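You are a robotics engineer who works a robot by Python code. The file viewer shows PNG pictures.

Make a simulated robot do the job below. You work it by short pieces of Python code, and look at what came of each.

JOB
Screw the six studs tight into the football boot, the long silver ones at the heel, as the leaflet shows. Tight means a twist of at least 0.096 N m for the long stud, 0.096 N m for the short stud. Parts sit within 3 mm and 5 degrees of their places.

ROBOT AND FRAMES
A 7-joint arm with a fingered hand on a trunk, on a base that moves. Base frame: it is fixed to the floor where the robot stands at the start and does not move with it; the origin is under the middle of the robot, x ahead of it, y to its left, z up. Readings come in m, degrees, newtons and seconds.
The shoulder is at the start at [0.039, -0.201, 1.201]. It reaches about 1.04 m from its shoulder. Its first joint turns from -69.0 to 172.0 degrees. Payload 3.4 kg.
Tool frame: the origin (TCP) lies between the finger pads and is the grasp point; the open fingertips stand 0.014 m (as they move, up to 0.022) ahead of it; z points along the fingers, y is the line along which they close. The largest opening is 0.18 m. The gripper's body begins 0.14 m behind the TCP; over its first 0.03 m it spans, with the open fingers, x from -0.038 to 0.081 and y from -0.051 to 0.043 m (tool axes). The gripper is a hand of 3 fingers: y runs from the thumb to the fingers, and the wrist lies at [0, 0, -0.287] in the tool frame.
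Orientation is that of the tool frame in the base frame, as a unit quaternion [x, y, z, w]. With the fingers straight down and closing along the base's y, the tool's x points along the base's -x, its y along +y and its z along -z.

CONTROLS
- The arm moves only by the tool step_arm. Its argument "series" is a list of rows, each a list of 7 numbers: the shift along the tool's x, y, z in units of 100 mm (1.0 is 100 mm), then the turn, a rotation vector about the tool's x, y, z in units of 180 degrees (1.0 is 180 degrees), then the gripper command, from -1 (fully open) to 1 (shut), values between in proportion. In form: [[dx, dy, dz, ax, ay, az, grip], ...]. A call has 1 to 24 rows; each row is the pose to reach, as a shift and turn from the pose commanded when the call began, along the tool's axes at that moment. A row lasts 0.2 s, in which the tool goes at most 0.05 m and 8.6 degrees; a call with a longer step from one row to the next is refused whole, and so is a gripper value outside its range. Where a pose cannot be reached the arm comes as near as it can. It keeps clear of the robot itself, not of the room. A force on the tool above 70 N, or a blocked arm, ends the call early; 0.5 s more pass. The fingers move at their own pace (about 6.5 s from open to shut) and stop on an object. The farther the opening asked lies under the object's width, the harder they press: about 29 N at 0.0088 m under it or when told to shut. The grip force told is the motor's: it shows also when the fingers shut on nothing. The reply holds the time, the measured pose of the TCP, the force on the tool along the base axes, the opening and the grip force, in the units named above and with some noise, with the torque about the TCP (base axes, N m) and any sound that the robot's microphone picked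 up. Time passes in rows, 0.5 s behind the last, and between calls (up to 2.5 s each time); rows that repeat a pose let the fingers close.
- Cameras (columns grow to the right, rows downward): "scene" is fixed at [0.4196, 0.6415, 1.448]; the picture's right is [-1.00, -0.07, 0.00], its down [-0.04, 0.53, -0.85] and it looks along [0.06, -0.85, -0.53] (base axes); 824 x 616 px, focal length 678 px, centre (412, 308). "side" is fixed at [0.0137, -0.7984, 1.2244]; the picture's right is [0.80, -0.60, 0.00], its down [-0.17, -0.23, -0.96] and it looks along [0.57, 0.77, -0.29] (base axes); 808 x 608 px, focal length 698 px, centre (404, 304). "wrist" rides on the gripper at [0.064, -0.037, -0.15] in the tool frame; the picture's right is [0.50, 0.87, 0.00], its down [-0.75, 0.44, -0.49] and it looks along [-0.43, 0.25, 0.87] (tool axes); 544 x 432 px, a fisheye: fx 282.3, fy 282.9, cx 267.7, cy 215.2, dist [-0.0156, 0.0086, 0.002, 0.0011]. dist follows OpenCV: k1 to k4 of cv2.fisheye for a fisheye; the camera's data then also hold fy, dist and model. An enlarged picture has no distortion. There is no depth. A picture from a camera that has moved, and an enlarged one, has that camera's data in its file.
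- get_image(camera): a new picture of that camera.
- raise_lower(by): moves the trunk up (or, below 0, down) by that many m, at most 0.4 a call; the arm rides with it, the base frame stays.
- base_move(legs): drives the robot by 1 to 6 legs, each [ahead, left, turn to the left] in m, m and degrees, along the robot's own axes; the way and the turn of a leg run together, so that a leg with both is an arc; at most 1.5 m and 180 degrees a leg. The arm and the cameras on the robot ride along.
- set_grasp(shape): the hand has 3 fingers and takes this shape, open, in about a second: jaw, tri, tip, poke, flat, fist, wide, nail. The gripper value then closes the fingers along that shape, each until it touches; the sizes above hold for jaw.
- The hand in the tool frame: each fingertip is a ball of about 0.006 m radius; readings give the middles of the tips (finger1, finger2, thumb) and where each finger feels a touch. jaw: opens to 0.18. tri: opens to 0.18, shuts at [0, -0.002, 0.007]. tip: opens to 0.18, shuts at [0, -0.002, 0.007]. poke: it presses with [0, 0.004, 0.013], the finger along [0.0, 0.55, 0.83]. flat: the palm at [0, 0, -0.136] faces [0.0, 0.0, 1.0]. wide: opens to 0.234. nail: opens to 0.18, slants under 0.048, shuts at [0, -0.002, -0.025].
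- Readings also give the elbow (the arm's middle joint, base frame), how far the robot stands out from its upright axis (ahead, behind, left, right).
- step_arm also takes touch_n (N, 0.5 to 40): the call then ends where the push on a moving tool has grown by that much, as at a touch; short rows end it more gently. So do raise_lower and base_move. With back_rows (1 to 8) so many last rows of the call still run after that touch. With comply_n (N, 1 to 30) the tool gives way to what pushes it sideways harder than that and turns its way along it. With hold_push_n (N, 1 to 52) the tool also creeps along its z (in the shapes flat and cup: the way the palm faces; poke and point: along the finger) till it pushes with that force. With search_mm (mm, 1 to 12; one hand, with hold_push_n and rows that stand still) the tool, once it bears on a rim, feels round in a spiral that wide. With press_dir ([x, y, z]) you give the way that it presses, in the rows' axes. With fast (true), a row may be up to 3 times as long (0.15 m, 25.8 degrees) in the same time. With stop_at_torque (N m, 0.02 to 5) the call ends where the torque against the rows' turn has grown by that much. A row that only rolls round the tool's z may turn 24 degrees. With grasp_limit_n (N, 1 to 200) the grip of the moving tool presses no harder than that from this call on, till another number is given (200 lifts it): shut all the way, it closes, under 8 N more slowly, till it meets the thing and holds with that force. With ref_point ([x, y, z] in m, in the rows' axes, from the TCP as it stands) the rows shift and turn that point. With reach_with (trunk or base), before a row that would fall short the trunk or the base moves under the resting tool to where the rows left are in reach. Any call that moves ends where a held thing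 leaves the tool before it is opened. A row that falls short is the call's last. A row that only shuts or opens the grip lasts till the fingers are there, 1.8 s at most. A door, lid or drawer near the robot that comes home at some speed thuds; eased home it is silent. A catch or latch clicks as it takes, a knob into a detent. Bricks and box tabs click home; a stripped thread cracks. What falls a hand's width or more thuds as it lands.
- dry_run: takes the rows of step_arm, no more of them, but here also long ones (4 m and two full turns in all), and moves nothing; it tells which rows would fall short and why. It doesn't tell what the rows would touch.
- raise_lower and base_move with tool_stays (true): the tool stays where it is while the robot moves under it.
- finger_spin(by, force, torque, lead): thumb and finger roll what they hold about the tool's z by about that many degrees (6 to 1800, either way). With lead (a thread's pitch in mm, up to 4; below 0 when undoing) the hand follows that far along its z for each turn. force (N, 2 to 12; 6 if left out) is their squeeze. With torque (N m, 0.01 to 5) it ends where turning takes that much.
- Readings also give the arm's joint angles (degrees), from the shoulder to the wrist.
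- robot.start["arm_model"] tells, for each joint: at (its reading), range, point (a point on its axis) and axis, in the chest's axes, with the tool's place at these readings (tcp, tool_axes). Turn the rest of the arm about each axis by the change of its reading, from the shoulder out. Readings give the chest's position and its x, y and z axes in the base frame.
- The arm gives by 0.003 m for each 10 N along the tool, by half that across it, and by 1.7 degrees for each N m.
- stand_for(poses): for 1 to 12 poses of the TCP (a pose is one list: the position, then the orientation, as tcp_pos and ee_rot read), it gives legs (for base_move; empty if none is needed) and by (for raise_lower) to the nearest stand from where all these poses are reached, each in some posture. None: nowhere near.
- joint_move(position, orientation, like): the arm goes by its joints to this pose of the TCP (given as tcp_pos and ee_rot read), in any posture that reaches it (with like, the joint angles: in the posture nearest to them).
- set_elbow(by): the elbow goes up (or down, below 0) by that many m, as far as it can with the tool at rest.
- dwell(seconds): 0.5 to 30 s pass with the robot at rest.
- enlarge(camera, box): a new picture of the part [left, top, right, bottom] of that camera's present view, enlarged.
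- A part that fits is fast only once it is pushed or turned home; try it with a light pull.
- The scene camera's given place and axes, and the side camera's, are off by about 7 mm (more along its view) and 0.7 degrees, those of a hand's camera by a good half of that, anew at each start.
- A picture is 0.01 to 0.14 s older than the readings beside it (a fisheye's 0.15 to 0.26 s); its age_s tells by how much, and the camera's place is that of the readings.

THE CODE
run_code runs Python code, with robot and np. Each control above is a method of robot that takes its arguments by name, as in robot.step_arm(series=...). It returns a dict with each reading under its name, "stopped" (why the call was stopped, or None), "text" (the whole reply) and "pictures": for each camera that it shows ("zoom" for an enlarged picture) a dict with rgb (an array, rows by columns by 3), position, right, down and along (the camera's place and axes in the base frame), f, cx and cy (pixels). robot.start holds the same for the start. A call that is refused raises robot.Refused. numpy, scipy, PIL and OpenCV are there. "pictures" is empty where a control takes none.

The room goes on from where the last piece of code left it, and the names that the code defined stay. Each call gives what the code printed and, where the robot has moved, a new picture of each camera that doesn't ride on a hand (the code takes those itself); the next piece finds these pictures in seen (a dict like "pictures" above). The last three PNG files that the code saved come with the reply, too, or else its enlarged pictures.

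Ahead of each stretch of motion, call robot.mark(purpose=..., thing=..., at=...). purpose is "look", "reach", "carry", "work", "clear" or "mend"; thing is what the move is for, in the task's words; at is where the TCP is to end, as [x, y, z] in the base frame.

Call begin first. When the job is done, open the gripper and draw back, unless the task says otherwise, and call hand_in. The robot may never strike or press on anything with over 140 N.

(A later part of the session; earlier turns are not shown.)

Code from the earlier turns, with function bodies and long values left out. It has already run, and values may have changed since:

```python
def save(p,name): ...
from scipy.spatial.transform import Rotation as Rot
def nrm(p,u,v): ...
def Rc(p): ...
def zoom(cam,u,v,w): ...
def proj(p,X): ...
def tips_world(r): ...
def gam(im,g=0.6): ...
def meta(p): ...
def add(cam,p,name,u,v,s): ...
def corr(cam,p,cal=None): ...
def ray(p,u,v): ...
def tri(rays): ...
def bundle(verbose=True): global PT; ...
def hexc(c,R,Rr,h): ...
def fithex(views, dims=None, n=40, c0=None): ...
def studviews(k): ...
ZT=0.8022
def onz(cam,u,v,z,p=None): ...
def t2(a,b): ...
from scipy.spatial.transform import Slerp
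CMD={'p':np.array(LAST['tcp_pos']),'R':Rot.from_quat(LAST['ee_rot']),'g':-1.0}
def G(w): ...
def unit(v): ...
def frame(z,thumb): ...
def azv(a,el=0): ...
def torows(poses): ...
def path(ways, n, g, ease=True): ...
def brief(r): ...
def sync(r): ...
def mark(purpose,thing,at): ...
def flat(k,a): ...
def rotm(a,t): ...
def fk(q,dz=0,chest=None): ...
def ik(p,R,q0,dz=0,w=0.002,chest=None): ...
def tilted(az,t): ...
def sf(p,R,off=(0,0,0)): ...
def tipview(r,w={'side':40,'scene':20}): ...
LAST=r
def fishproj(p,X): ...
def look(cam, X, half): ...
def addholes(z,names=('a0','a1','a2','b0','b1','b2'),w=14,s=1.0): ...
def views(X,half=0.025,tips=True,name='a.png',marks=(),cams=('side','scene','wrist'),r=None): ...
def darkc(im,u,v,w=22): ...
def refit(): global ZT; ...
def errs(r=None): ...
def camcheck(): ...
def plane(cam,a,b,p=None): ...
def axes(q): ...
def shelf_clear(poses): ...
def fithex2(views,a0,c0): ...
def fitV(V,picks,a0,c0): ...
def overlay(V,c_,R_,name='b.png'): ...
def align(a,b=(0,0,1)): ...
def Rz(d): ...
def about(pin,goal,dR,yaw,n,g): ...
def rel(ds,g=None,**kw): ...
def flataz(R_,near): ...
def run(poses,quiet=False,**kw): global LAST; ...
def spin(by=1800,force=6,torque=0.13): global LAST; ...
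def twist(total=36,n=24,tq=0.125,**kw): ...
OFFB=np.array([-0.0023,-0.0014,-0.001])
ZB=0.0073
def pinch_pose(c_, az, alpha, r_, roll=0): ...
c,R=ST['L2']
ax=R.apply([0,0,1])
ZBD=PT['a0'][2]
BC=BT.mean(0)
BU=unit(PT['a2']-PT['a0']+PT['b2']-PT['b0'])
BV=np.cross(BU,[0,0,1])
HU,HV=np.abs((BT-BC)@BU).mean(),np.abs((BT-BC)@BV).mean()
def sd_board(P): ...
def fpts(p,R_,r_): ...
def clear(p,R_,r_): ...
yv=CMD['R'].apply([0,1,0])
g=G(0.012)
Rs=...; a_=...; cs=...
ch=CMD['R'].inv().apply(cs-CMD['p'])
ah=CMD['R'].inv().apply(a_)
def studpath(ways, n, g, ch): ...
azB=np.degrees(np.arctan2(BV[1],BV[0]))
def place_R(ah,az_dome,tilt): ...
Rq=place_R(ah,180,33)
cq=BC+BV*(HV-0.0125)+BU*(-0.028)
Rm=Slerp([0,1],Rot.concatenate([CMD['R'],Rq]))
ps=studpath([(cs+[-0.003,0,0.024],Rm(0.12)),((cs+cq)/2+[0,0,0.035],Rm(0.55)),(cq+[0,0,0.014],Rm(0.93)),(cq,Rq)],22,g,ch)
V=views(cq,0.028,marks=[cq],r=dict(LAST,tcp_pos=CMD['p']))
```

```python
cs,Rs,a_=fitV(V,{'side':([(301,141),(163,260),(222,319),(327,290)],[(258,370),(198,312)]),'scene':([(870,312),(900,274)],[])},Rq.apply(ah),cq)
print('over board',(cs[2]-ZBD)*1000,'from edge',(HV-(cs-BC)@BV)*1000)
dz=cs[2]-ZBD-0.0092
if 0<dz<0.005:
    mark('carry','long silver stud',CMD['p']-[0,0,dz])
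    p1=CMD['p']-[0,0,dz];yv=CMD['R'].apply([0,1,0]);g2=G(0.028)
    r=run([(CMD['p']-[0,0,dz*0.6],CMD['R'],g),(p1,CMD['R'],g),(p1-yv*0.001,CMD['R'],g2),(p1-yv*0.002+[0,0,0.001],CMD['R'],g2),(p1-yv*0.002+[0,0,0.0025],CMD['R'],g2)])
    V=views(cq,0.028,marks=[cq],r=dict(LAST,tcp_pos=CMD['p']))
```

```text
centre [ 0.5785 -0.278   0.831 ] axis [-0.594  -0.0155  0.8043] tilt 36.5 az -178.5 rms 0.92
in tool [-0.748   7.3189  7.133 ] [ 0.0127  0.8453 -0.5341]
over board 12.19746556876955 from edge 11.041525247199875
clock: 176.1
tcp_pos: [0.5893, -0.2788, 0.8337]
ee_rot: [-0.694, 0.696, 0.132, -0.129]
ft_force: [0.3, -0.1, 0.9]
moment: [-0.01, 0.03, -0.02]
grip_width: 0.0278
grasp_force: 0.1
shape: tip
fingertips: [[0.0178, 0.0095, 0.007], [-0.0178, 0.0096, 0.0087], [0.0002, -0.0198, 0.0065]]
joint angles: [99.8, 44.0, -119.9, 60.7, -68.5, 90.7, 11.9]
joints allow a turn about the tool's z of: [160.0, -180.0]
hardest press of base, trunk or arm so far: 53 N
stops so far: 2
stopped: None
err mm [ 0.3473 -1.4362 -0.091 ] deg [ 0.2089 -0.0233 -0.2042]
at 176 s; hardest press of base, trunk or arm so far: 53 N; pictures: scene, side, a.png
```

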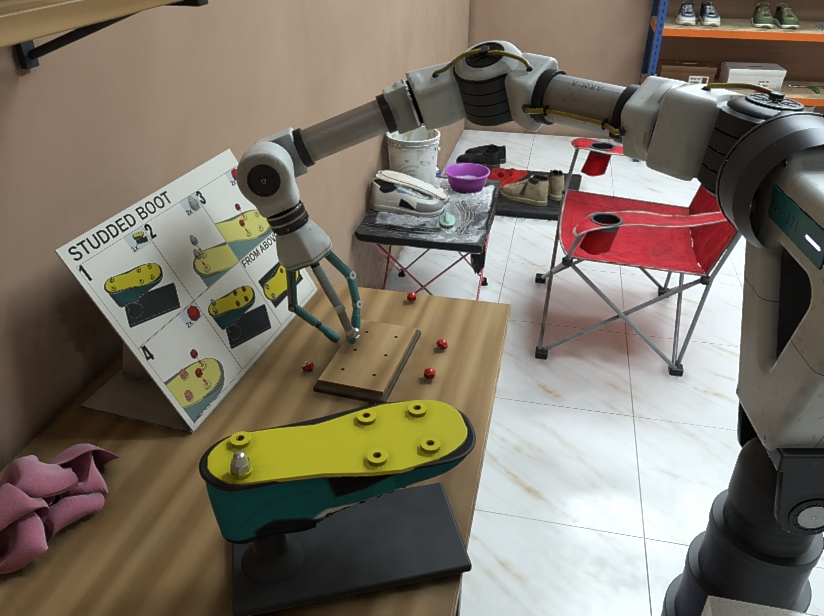

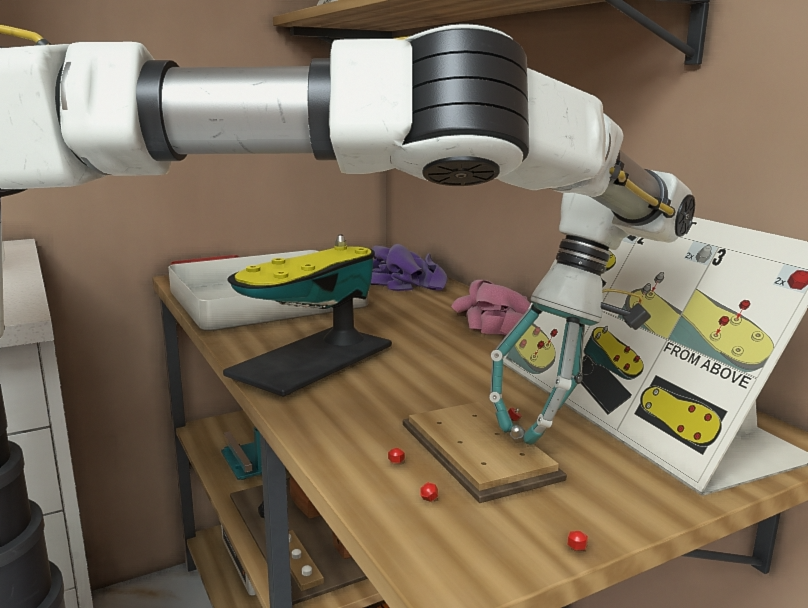

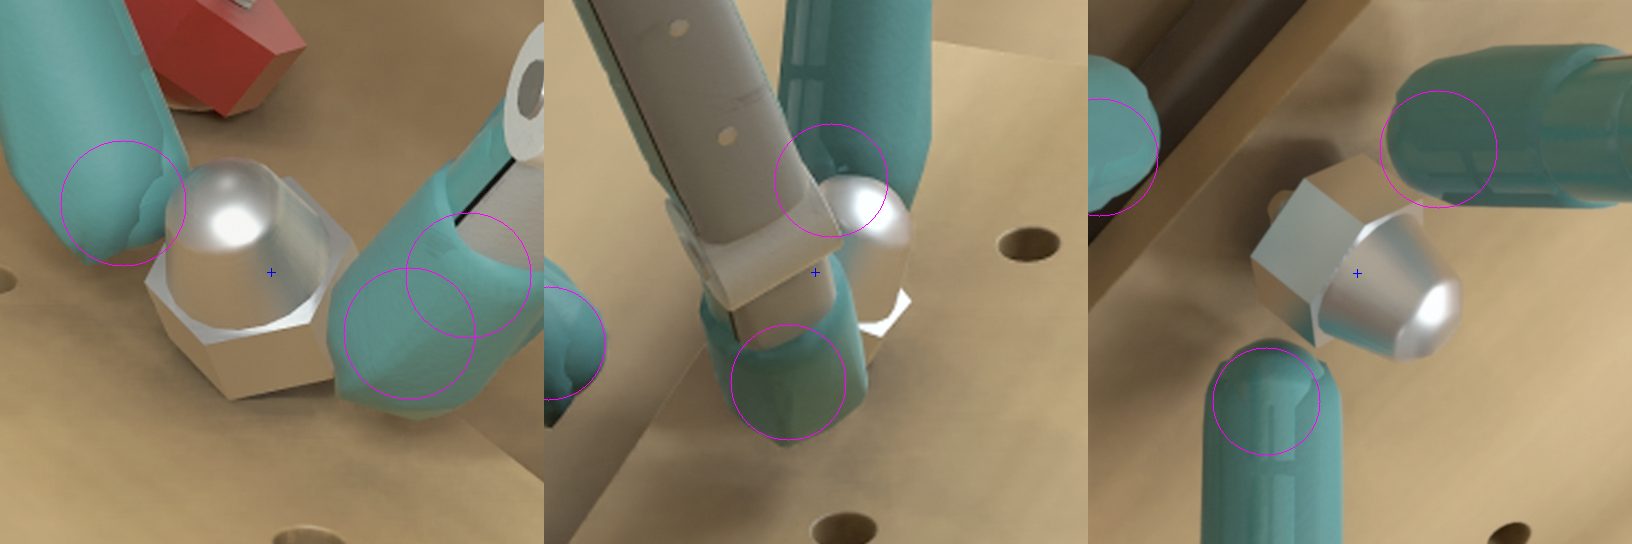

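```python
cs,Rs,a_=fitV(V,{'side':([(291,176),(145,282),(199,344),(308,322)],[(230,400),(176,338)]),'scene':([(881,336),(911,301)],[])},a_,cs-[0,0,0.003])
print('over board',(cs[2]-ZBD)*1000,'from edge',(HV-(cs-BC)@BV)*1000,'lowest',(hexc(cs,Rs,.009815,.0085)[1][:,2]-ZBD)*1000)
Rg=frame(-a_,azv(0));tg=cs+a_*0.0087-Rg.apply([0,0,ZB])
Rm=Slerp([0,1],Rot.concatenate([CMD['R'],Rg]))
ps=path([((CMD['p']+tg)/2+[-0.001,0,0.004],Rm(0.45)),(tg,Rg)],11,G(0.028))
ps=ps[:8]+[(p_,R_,G(0.022)) for p_,R_,_ in ps[8:]]
print(np.array([np.r_[clear(p_,R_,0.0205)[1]] for p_,R_,_ in ps]).round(0).T)
def sd_stud(P,c_,a,long=True):
    d=np.atleast_2d(P)-c_;z_=d@a;r_=np.linalg.norm(d-np.outer(z_,a),axis=1)
    prof=np.array([(0,-9.25),(2.5,-9.25),(2.5,-4.25),(9.8,-4.25),(9.8,4.25),(7.7,4.25)]+([(5.3,12.8),(3,14.9),(0,15.3)] if long else [(5.3,7.8),(3,9.7),(0,10.3)]))/1000
    S=np.vstack([np.linspace(prof[i],prof[i+1],12) for i in range(len(prof)-1)])
    return np.linalg.norm(np.c_[r_,z_][:,None]-S[None],axis=2).min(1)
print(np.array([sd_stud(fpts(p_,R_,0.0205)[:,0],cs,a_)*1000-6.2 for p_,R_,_ in ps]).round(1).T)
```

```text
centre [ 0.5773 -0.2772  0.8278] axis [-0.5316 -0.0333  0.8463] tilt 32.2 az -176.4 rms 1.38
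in tool [-1.5779  9.0818  9.8935] [ 0.0321  0.8024 -0.596 ]
over board 8.967229384172493 from edge 12.441066320470908 lowest [ 7.048   1.9208  0.2432  3.6928  8.8199 10.4975]
[[ 4.  5.  6.  7.  6.  5.  3.  2.  1.  1.  1.]
 [ 4.  5.  6.  7.  7.  6.  4.  3.  3.  2.  2.]
 [ 8.  8.  9. 10. 12. 14. 15. 17. 19. 20. 21.]]
[[ 1.8  2.   2.6  3.5  4.2  4.5  4.8  5.1  5.3  5.4  5.4]
 [ 1.7  1.8  2.3  3.2  3.9  4.3  4.7  5.   5.2  5.3  5.4]
 [12.5 10.4  8.3  6.9  6.2  6.   5.7  5.4  5.1  5.2  5.4]]
at 176 s; hardest press of base, trunk or arm so far: 53 N; pictures: none, as the robot has not moved
```

```python
mark('reach','long silver stud',tg)
r=run(ps+[(tg,Rg,G(0.022)),(tg,Rg,1.0),(tg,Rg,1.0)],grasp_limit_n=7)
V=views(cs+a_*0.003,0.028,marks=[cs],r=dict(LAST,tcp_pos=CMD['p']))
```

```text
clock: 180.1
tcp_pos: [0.5692, -0.2798, 0.842]
ee_rot: [-0.676, 0.683, -0.181, 0.209]
ft_force: [-0.4, -0.4, 1.6]
mean force: [-0.02, 0.19, 0.64]
moment: [-0.01, -0.01, 0.04]
grip_width: 0.0099
grasp_force: 6.8
shape: tip
fingertips: [[0.0105, 0.006, 0.0075], [-0.0082, 0.0039, 0.007], [-0.0002, -0.0102, 0.0062]]
touch: [[0.008, 0.0041, 0.0088], [-0.0052, 0.0018, 0.0091], [0.0004, -0.0057, 0.0083]]
joint angles: [106.8, 80.1, -118.6, 117.0, -118.0, 49.6, 48.4]
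joints allow a turn about the tool's z of: [120.0, -220.0]
hardest press of base, trunk or arm so far: 53 N
stops so far: 2
stopped: None
err mm [ 0.4525 -2.1099  0.6782] deg [0.0857 0.0898 0.0843]
at 180 s; hardest press of base, trunk or arm so far: 53 N; pictures: scene, side, a.png
```

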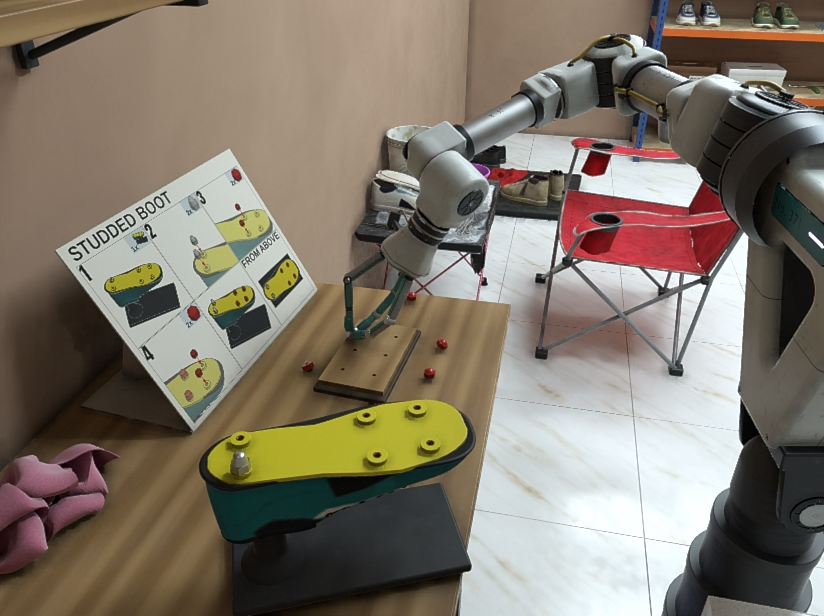

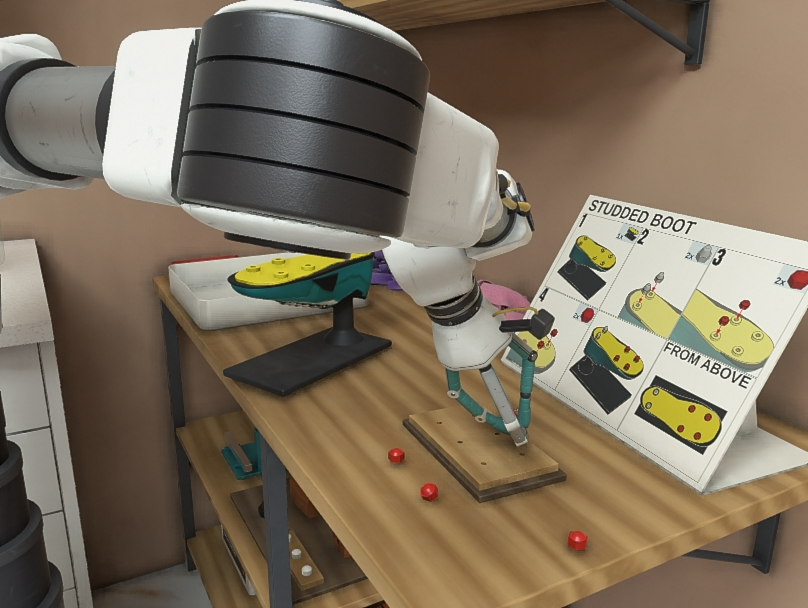

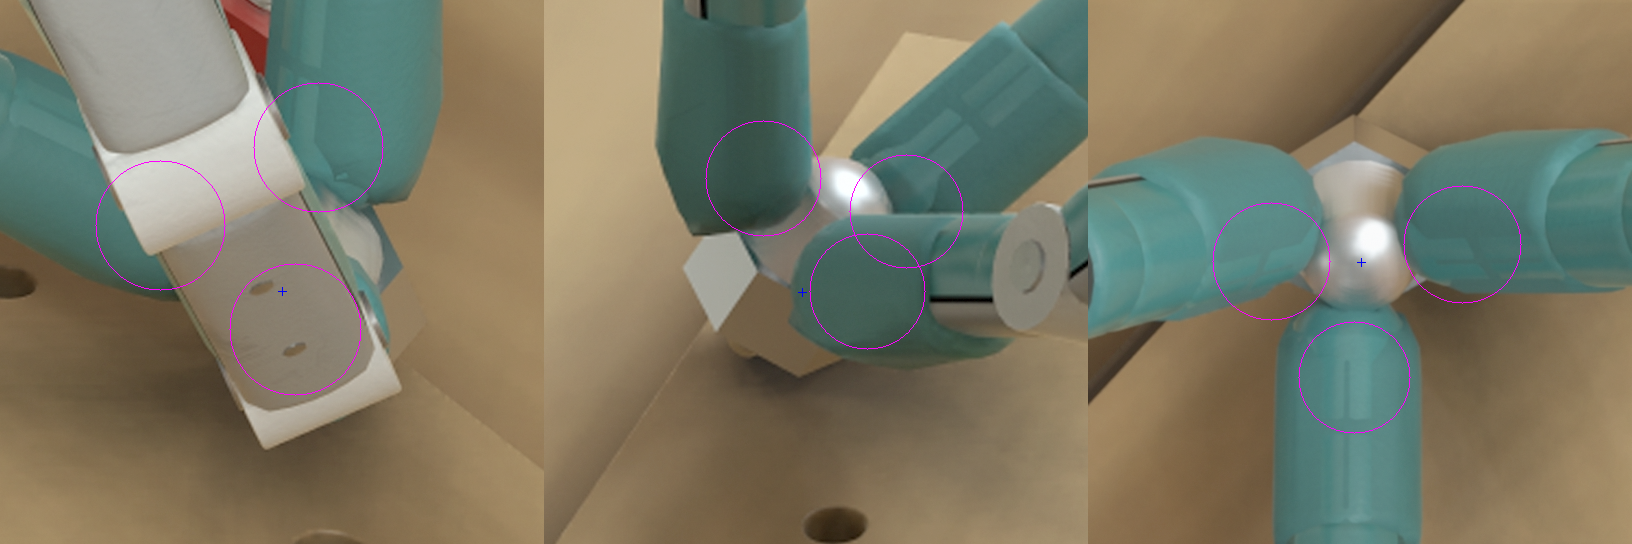

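```python
def carry(pways,R_end,n,g,roll=None,tilt_done=0.8):
    # positions eased; lean and roll spread evenly
    ps=path([(p_,CMD['R']) for p_ in pways],n,g)
    z0,z1=CMD['R'].apply([0,0,1]),R_end.apply([0,0,1]);A_=align(z0,z1)
    rl=np.degrees(((A_*CMD['R']).inv()*R_end).as_rotvec()[2])
    if roll is not None: rl=roll+(rl-roll+180)%360-180
    w=np.ones(n);w[0]=w[-1]=0.5;t=np.cumsum(w)/w.sum();out=[]
    for i in range(n):
        s=min((i+1)/n/tilt_done,1);s=3*s*s-2*s**3
        out.append((ps[i][0],Rot.from_rotvec(A_.as_rotvec()*s)*CMD['R']*Rz(rl*t[i]),g))
    print('roll',rl,'max step',max(np.degrees((a[1].inv()*b[1]).magnitude()) for a,b in zip(out,out[1:])),max(np.linalg.norm(a[0]-b[0]) for a,b in zip(out,out[1:])))
    return out
CMD['p']=CMD['p']+[0.0005,-0.0015,0]-OFFB
S=PT['H1'];tg=S+[0,0,0.031];Rv=frame([0,0,-1],azv(176))
ps=carry([CMD['p']+[-0.012,0.012,0.04],np.array([0.575,-0.04,0.995]),tg+[-0.012,-0.045,0.007],tg],Rv,24,1.0,roll=-176)
print(shelf_clear(ps));d_=robot.dry_run(series=torows(ps))['text'];print(d_)
if d_.startswith('every') and shelf_clear(ps).min()>8:
    mark('carry','long silver stud',S+[0,0,0.023])
    r=run(ps)
    V=views(S+[0,0,0.012],0.022,marks=[S],tips=False)
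```

```text
roll -176.64821651195277 max step 8.080137401919961 0.03581063099943547
[200. 190. 177. 162. 146. 129. 110.  92.  83.  74.  64.  55.  45.  35.  26.  22.  18.  16.  15.  16.  17.  19.  21.  22.]
every row is in reach
fingertips at the last pose, as now bent (base frame): [[0.632, 0.146, 0.996], [0.629, 0.128, 0.996], [0.616, 0.137, 0.996]]
clock: 185.5
tcp_pos: [0.6261, 0.1355, 1.004]
ee_rot: [0.731, 0.682, 0.001, -0.001]
ft_force: [-0.2, -0.7, 0.3]
moment: [-0.01, -0.03, 0.03]
grip_width: 0.0082
grasp_force: 7.1
shape: tip
fingertips: [[0.0096, 0.0052, 0.0069], [-0.0082, 0.0039, 0.007], [0.0005, -0.011, 0.0076]]
touch: [[0.0078, 0.0033, 0.0077], [-0.0043, 0.0019, 0.0088], [0.0001, -0.0066, 0.0081]]
joint angles: [108.7, 10.2, -100.8, 66.2, -73.5, 88.6, -121.5]
joints allow a turn about the tool's z of: [310.0, -50.0]
hardest press of base, trunk or arm so far: 53 N
stops so far: 2
stopped: None
err mm [-2.0851 -1.7342 -1.6076] deg [ 0.162  -0.0057  0.0278]
at 185 s; hardest press of base, trunk or arm so far: 53 N; pictures: scene, side, a.png
```

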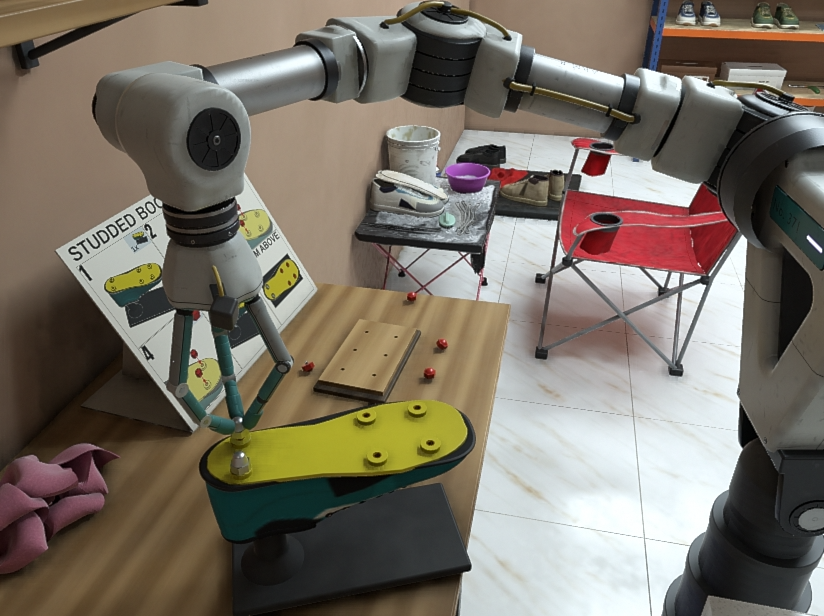

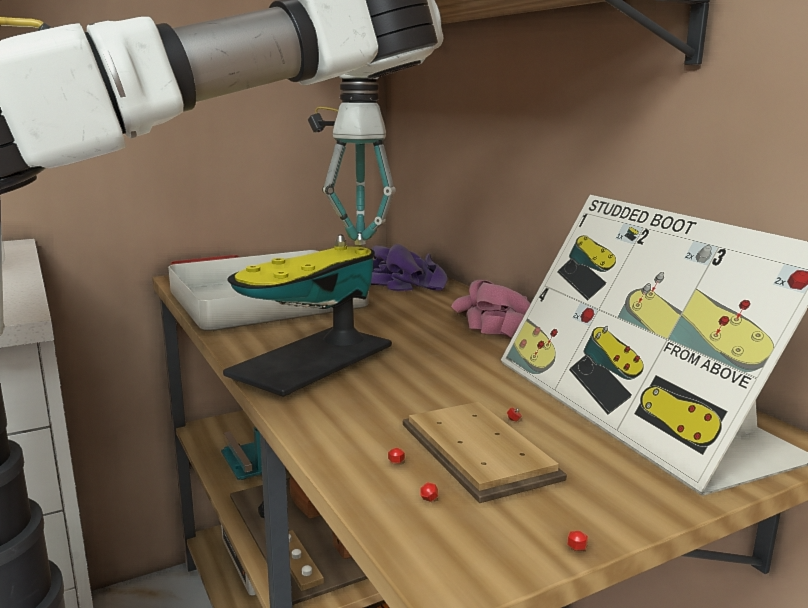

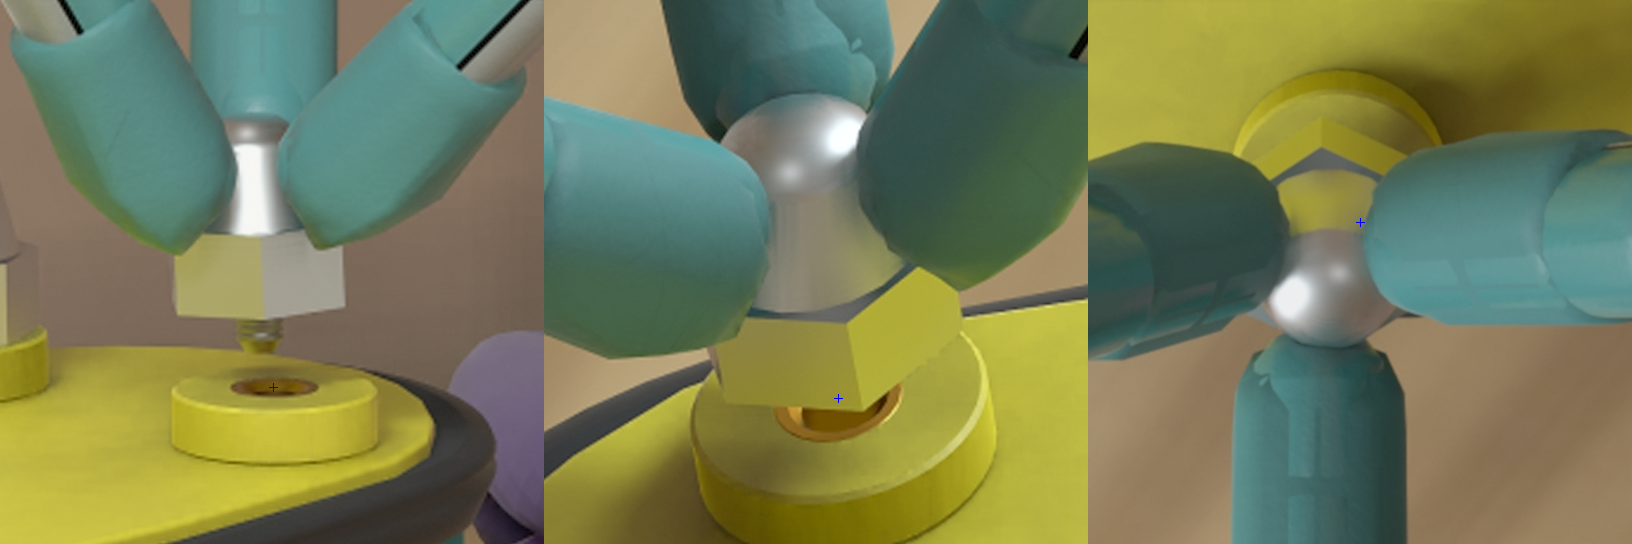

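```python
cs,Rs,a_=fitV(V,{'side':([(261,237)],[(177,315),(264,319),(345,305)]),'scene':([(846,324),(918,267)],[(860,411),(724,403),(962,331)])},[0,0,1],S+[0,0,0.013])
pin=cs-a_*0.00925;print('pin - socket',(pin-S)*1000);overlay(V,cs,Rs)
def insert(S,pin,a_,depth=0.0025):
    ps=about(pin,S+[0,0,0.001],align(a_),0,3,CMD['g'])
    p_,R_,g_=ps[-1]
    ps+=[(p_-[0,0,z_],R_,g_) for z_ in(0.0012,0.0024,0.001+depth,0.001+depth,0.001+depth)]
    return run(ps,touch_n=4)
if np.linalg.norm((pin-S)[:2])<0.0035 and a_[2]>0.995:
    mark('work','long silver stud',CMD['p']+S-pin-[0,0,0.0025])
    r=insert(S,pin,a_)
    V=views(S+[0,0,0.010],0.022,marks=[S],tips=False)
```

```text
centre [0.6277 0.139  0.9872] axis [0.0125 0.0836 0.9964] tilt 4.8 az 81.5 rms 7.76
in tool [ 3.5293  1.3818 16.8429] [ 0.0871  0.0066 -0.9962]
pin - socket [-0.5764  0.9655  3.3425]
clock: 187.2
tcp_pos: [0.6264, 0.1313, 0.9987]
ee_rot: [0.731, 0.681, 0.033, -0.025]
ft_force: [2.1, 0.0, 2.1]
mean force: [0.83, 0.97, 1.07]
moment: [-0.05, 0.01, -0.04]
grip_width: 0.0086
grasp_force: 6.8
shape: tip
fingertips: [[0.0096, 0.0052, 0.0069], [-0.0082, 0.0039, 0.007], [0.0, -0.0103, 0.007]]
touch: [[0.0074, 0.0027, 0.0084], [-0.0063, 0.0024, 0.0111], [0.0009, -0.0066, 0.0078]]
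joint angles: [108.5, 14.2, -100.6, 70.5, -72.6, 84.1, -121.4]
joints allow a turn about the tool's z of: [310.0, -50.0]
hardest press of base, trunk or arm so far: 53 N
stops so far: 2
stopped: None
err mm [-2.0152 -2.6604 -0.8927] deg [-0.1176 -0.0906 -0.0606]
at 187 s; hardest press of base, trunk or arm so far: 53 N; pictures: scene, side, b.png, a.png
```

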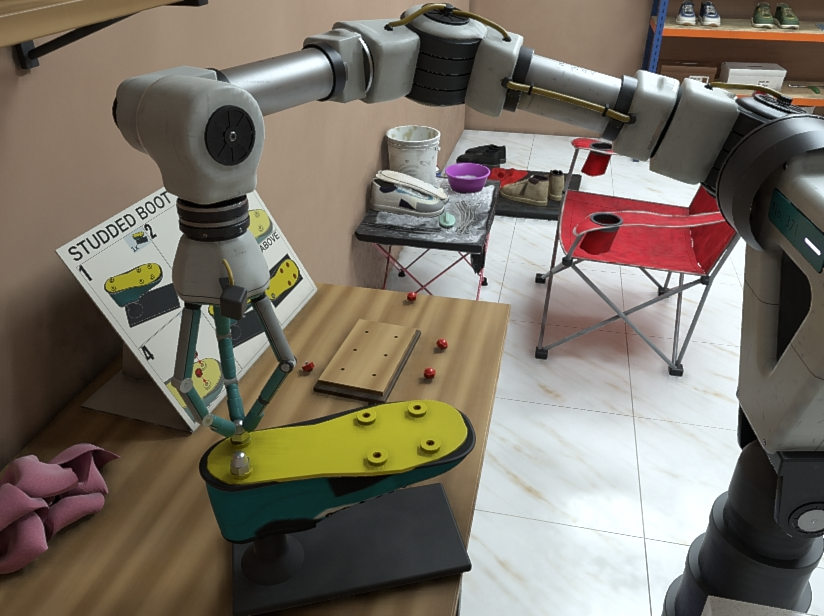

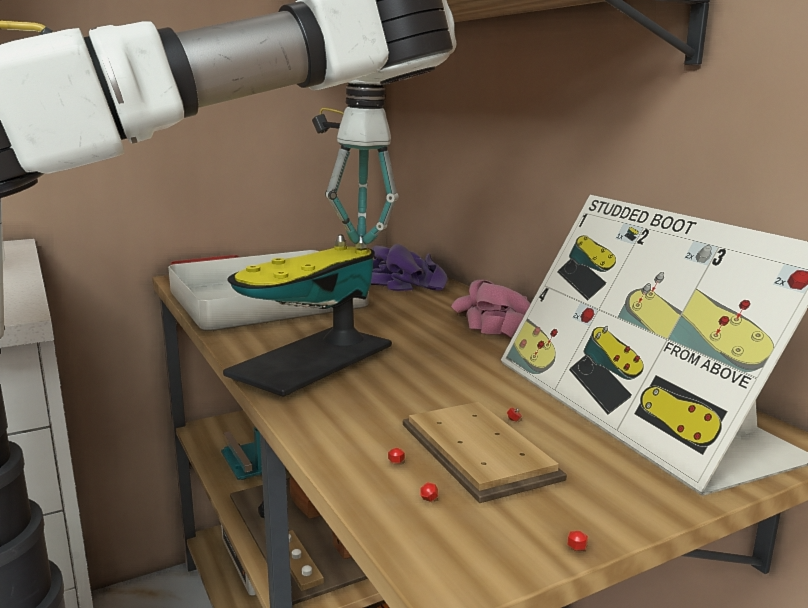

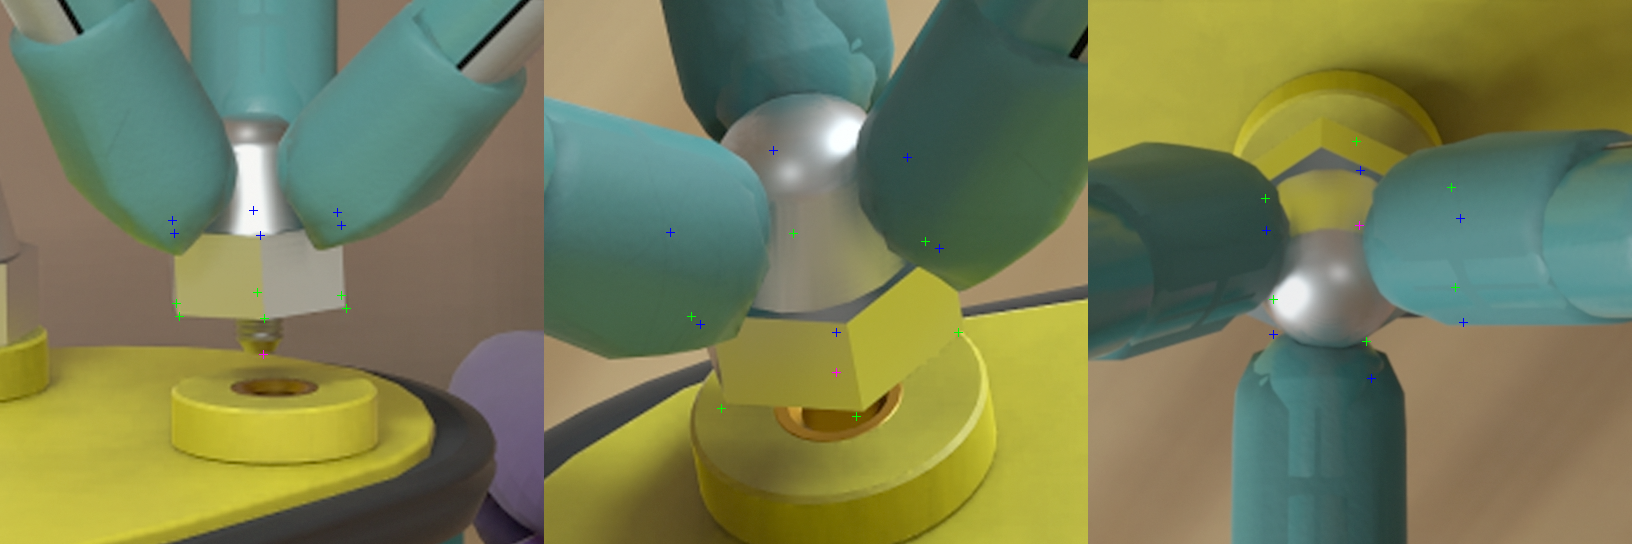

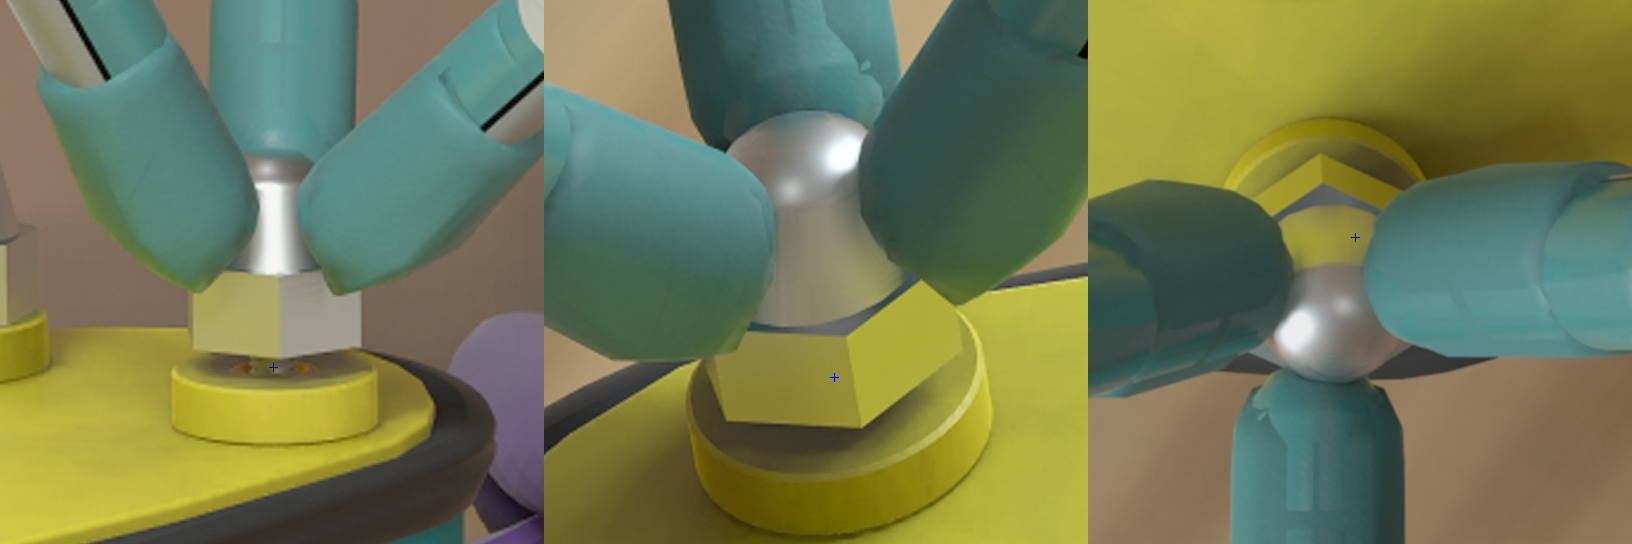

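```python
cs,Rs,a_=fitV(V,{'side':([(278,277)],[(193,349),(279,358),(362,347)]),'scene':([(846,337)],[(862,429),(727,421),(962,347)])},[0,0,1],S+[0,0,0.007])
print((cs-S)*1000,flataz(Rs,176))
def rolls(p0,R0,total,g,step=23,lead=0.0008):
    n=int(np.ceil(abs(total)/step+1));w=np.ones(n);w[0]=w[-1]=0.5;a=np.cumsum(w)/w.sum()*total
    return [(p0-[0,0,lead*x/360],R0*Rz(x),g) for x in a]
p1=np.r_[S[:2]+[0,-0.0007],CMD['p'][2]]
R1_=frame([0,0,-1],azv(176))*Rz(10)
ps=path([(p1,R1_)],2,1.0,ease=False)+rolls(p1,R1_,275,1.0)
mark('work','long silver stud',p1)
r=run(ps,hold_push_n=2,stop_at_torque=0.1)
V=views(S+[0,0,0.010],0.022,marks=[S],tips=False)
```

```text
centre [0.6282 0.137  0.9819] axis [0.0092 0.0064 0.9999] tilt 0.6 az 34.7 rms 0.92
in tool [ 4.4622  1.2944 17.203 ] [ 0.0893  0.0171 -0.9959]
[ 0.0633 -0.188   7.3265] 149.63975507108114
clock: 191.2
tcp_pos: [0.6265, 0.1338, 0.9983]
ee_rot: [0.164, 0.986, 0.0, 0.003]
ft_force: [2.2, -0.1, 0.8]
moment: [0.01, -0.03, -0.04]
grip_width: 0.0093
grasp_force: 6.7
shape: tip
fingertips: [[0.0087, 0.0053, 0.007], [-0.009, 0.0038, 0.0072], [0.0, -0.0096, 0.0077]]
touch: [[0.0058, 0.0028, 0.0077], [-0.0047, 0.0027, 0.0089], [-0.0003, -0.0046, 0.0082]]
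joint angles: [121.3, 6.5, -123.5, 68.6, -53.1, 75.4, 157.8]
joints allow a turn about the tool's z of: [20.0, -330.0]
hardest press of base, trunk or arm so far: 53 N
stops so far: 2
stopped: None
err mm [-1.6851 -2.7342 -0.6816] deg [-0.0568 -0.3392  0.113 ]
at 191 s; hardest press of base, trunk or arm so far: 53 N; pictures: scene, side, a.png
```

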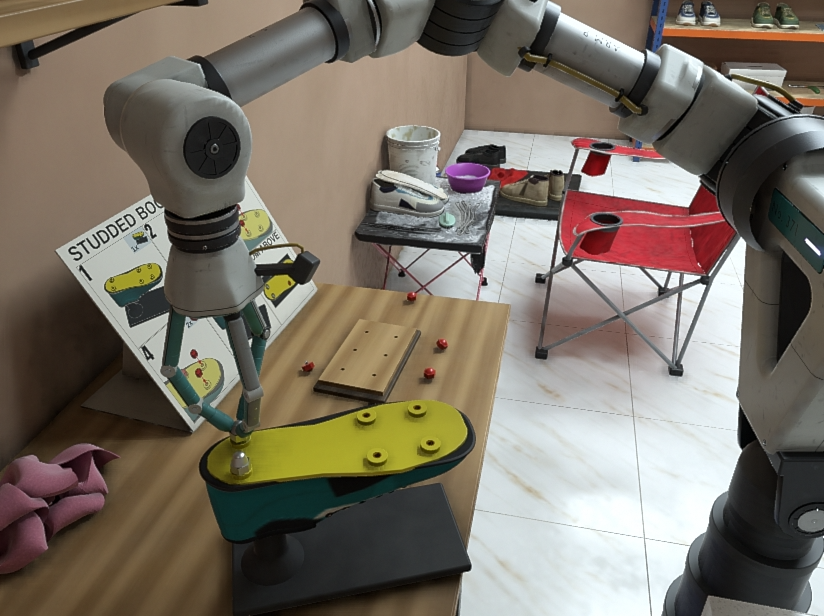

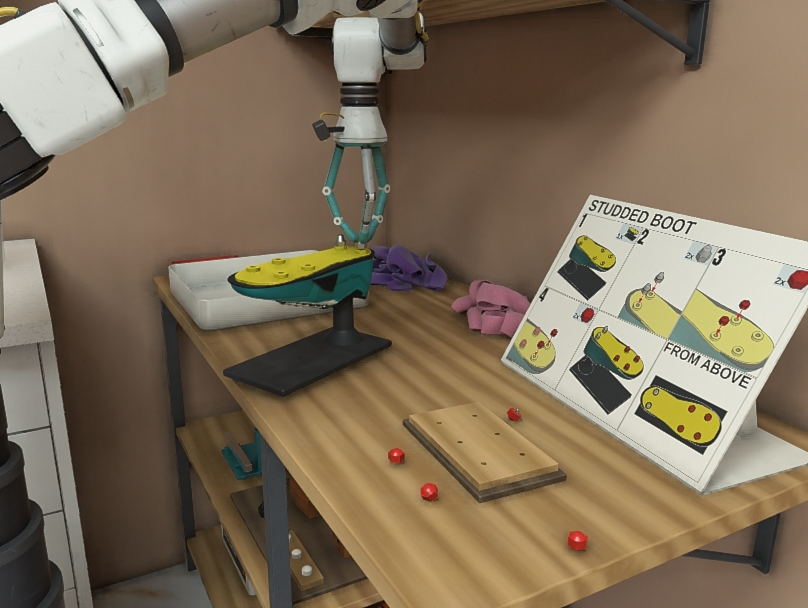

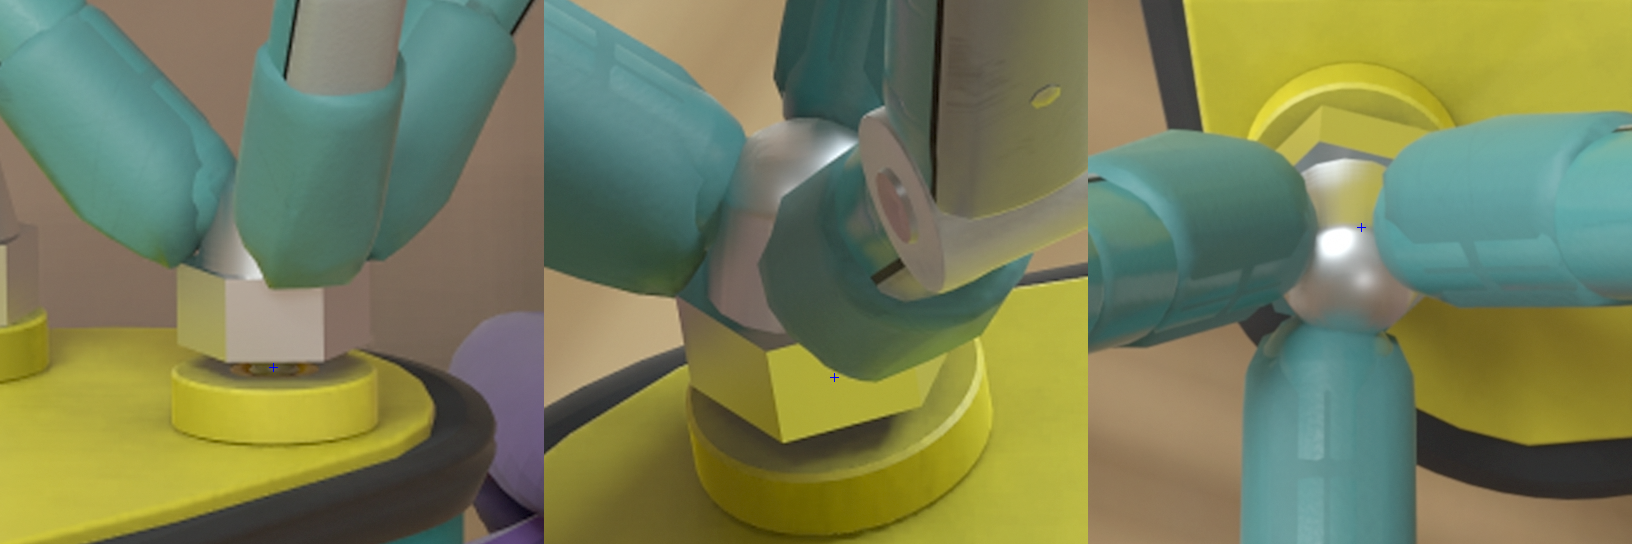

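```python
cs,Rs,a_=fitV(V,{'side':([(177,264),(226,281)],[(177,345),(226,362),(324,361)]),'scene':([(766,351),(676,297)],[(783,443),(921,405)])},[0,0,1],S+[0,0,0.007])
print((cs-S)*1000,flataz(Rs,180),LAST['elbow'])
def thumbaz():
    t=CMD['R'].apply([0,-1,0]);return np.degrees(np.arctan2(t[1],t[0]))
def rewind(total,p_end,limit=8,w=0.024):
    g=G(w);p0,R0=CMD['p'].copy(),CMD['R']
    rs=rolls(p0,R0,-total,g,lead=0);n=len(rs)
    rs=[(p0+(p_end-p0)*(i+1)/n,x[1],g) for i,x in enumerate(rs)]
    r=run([(p0,R0,g)]+rs+[(p_end,rs[-1][1],1.0)],grasp_limit_n=limit,quiet=True)
    print(r['clock'],'grip',r['grasp_force'],r.get('touch'),r['ft_force'],r['joint angles'],r['elbow'],r['stopped']);return r
ta=thumbaz();fa=flataz(Rs,ta+290);print(ta,fa)
pe=np.r_[S[:2]+[0.0003,-0.0005],cs[2]+ZB+0.0016]
mark('work','long silver stud',pe)
r=rewind(fa-ta,pe)
V=views(S+[0,0,0.008],0.026,marks=[S],r=dict(LAST,tcp_pos=CMD['p']))
```

```text
centre [0.6283 0.1371 0.9813] axis [ 0.0053 -0.003   1.    ] tilt 0.3 az -29.6 rms 0.72
in tool [-0.4942  3.6516 16.9925] [-0.0119 -0.0001 -0.9999]
[ 0.0652 -0.1559  6.7067] 176.97914414777946 [0.4212, -0.1517, 1.3608]
-109.00000000000001 176.97914414777946
err mm [-0.2851 -1.7342 -1.6143] deg [-0.3239  0.0085  0.104 ]
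196.4 grip 8.2 [[0.0084, 0.0058, 0.0071], [-0.0083, 0.005, 0.0073], [0.0006, -0.0097, 0.0058]] [1.1, -0.9, -0.8] [106.1, 10.3, -98.4, 66.6, -77.0, 89.5, -121.9] [0.4501, -0.1738, 1.2756] None
at 196 s; hardest press of base, trunk or arm so far: 53 N; pictures: scene, side, a.png
```

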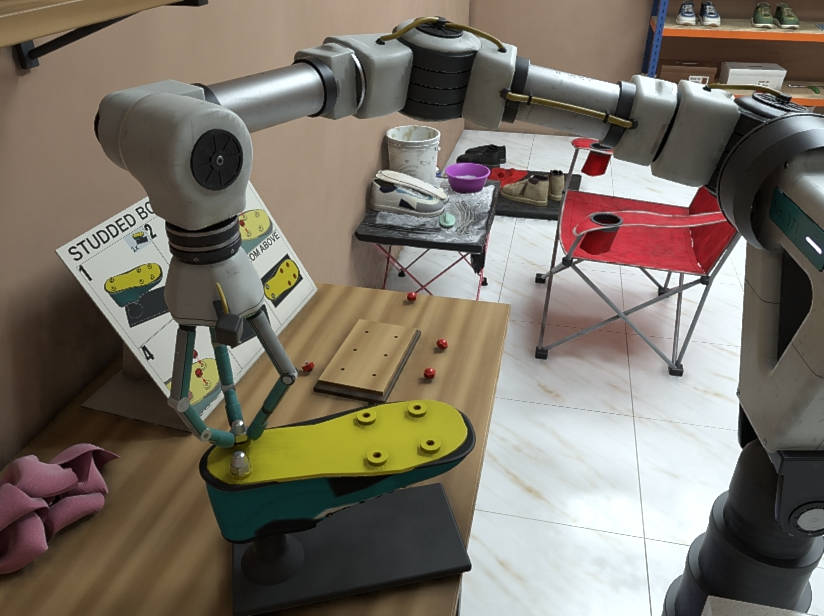

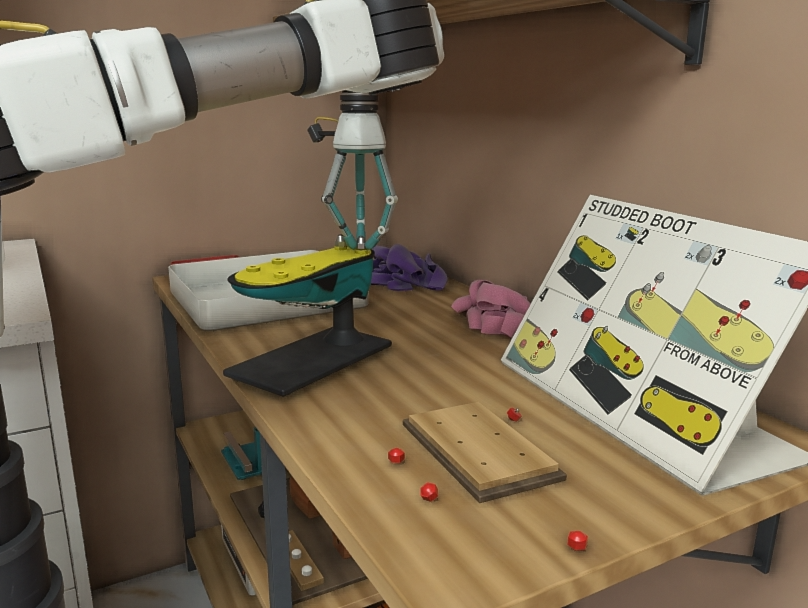

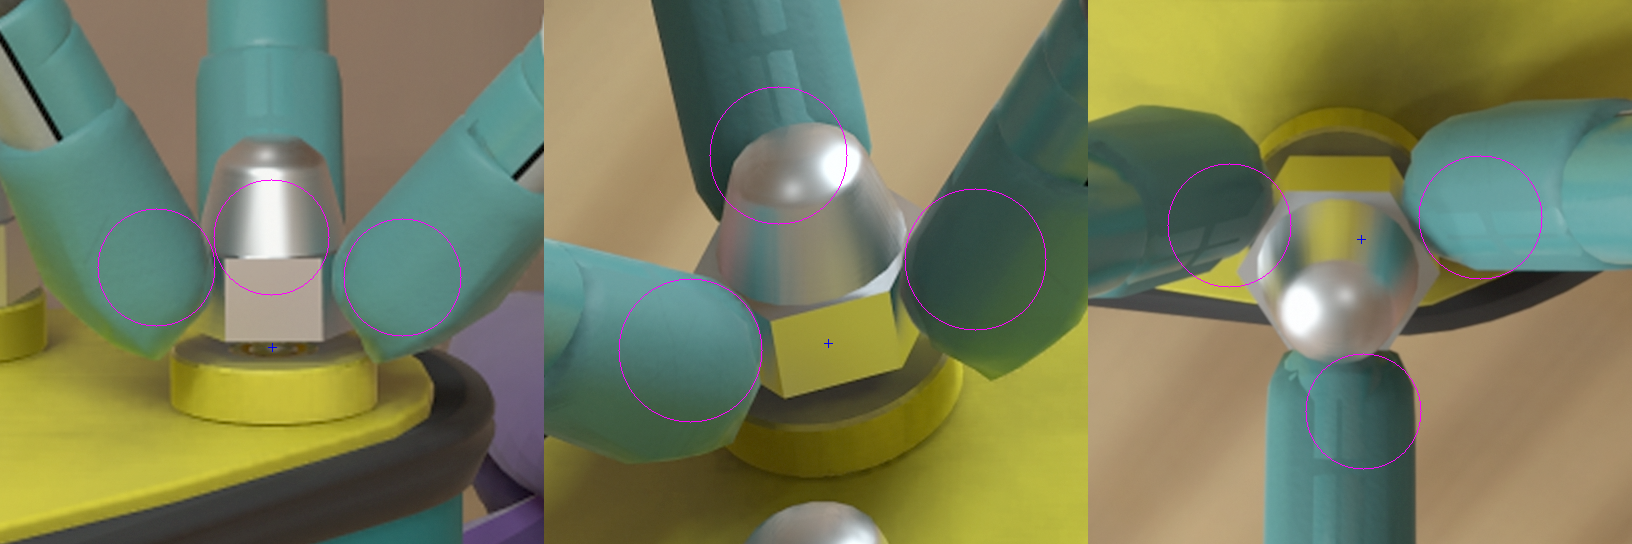

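```python
def stroke(total,tq=0.1):
    p0=CMD['p'].copy()
    r=run(rolls(p0,CMD['R'],total,1.0),stop_at_torque=tq,quiet=True)
    if r['stopped']: CMD['p']=p0
    print(r['clock'],'stroke',r['grasp_force'],r['ft_force'],r['moment'],r['joint angles'],r['elbow'],r['stopped'],[l for l in r['text'].split('\n') if 'leant' in l or 'sound' in l or 'heard' in l]);return r
CMD['p']=CMD['p']-[0,0,0.0008]
for i,a in enumerate((270,300,300)):
    r=stroke(a)
    if r['stopped']: break
    r=rewind(300 if i<2 else 270,CMD['p']+[0,0,0.0005])
    if r['stopped']: break
V=views(S+[0,0,0.008],0.026,marks=[S],r=dict(LAST,tcp_pos=CMD['p']))
```

```text
err mm [-0.4851 -1.4342 -0.4143] deg [-0.1145  0.003   0.0421]
199.7 stroke 5.6 [-1.3, 0.2, 0.1] [0.04, 0.01, 0.01] [119.0, 6.9, -121.7, 68.4, -55.7, 75.7, 142.9] [0.4226, -0.154, 1.3473] None []
err mm [-2.8851 -2.2342 -0.8143] deg [ 0.0599  0.0976 -0.0066]
205.1 grip 5.7 [[0.0074, 0.0051, 0.0064], [-0.0093, 0.0046, 0.0064], [0.0002, -0.009, 0.0073]] [-0.4, -1.1, -0.3] [105.5, 10.5, -97.7, 66.5, -77.3, 89.6, -151.9] [0.4458, -0.1726, 1.275] None
err mm [-2.8851 -2.3342 -0.6477] deg [0.003  0.1145 0.0421]
208.8 stroke 7.7 [-0.8, -2.1, 0.2] [-0.02, 0.02, 0.0] [118.3, 7.1, -120.6, 68.1, -56.6, 76.4, 143.0] [0.427, -0.1551, 1.3456] None []
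err mm [-3.7851 -1.8342 -2.0477] deg [-0.0378  0.1576 -0.0665]
214.1 grip 6.0 [[0.0078, 0.0055, 0.0068], [-0.009, 0.0053, 0.0065], [-0.0006, -0.0097, 0.0072]] [-0.8, -0.6, 0.2] [104.8, 10.7, -96.6, 66.6, -78.4, 90.2, -151.6] [0.4475, -0.1753, 1.2718] None
err mm [-2.0851 -2.1342 -1.881 ] deg [0.003  0.1145 0.1567]
217.8 stroke 7.8 [0.1, -2.6, 0.9] [-0.02, -0.03, 0.03] [117.8, 7.4, -119.7, 68.2, -57.5, 76.9, 143.4] [0.4294, -0.1594, 1.341] None []
err mm [-1.7851 -2.3342 -2.081 ] deg [ 0.0043  0.162  -0.2199]
222.9 grip 6.6 [[0.0094, 0.0058, 0.0068], [-0.0081, 0.0054, 0.0071], [0.0001, -0.0087, 0.0069]] [-0.3, -0.1, -0.7] [105.4, 10.6, -97.8, 66.6, -77.4, 89.5, -121.6] [0.4446, -0.1715, 1.2726] None
at 223 s; hardest press of base, trunk or arm so far: 53 N; pictures: scene, side, a.png
```

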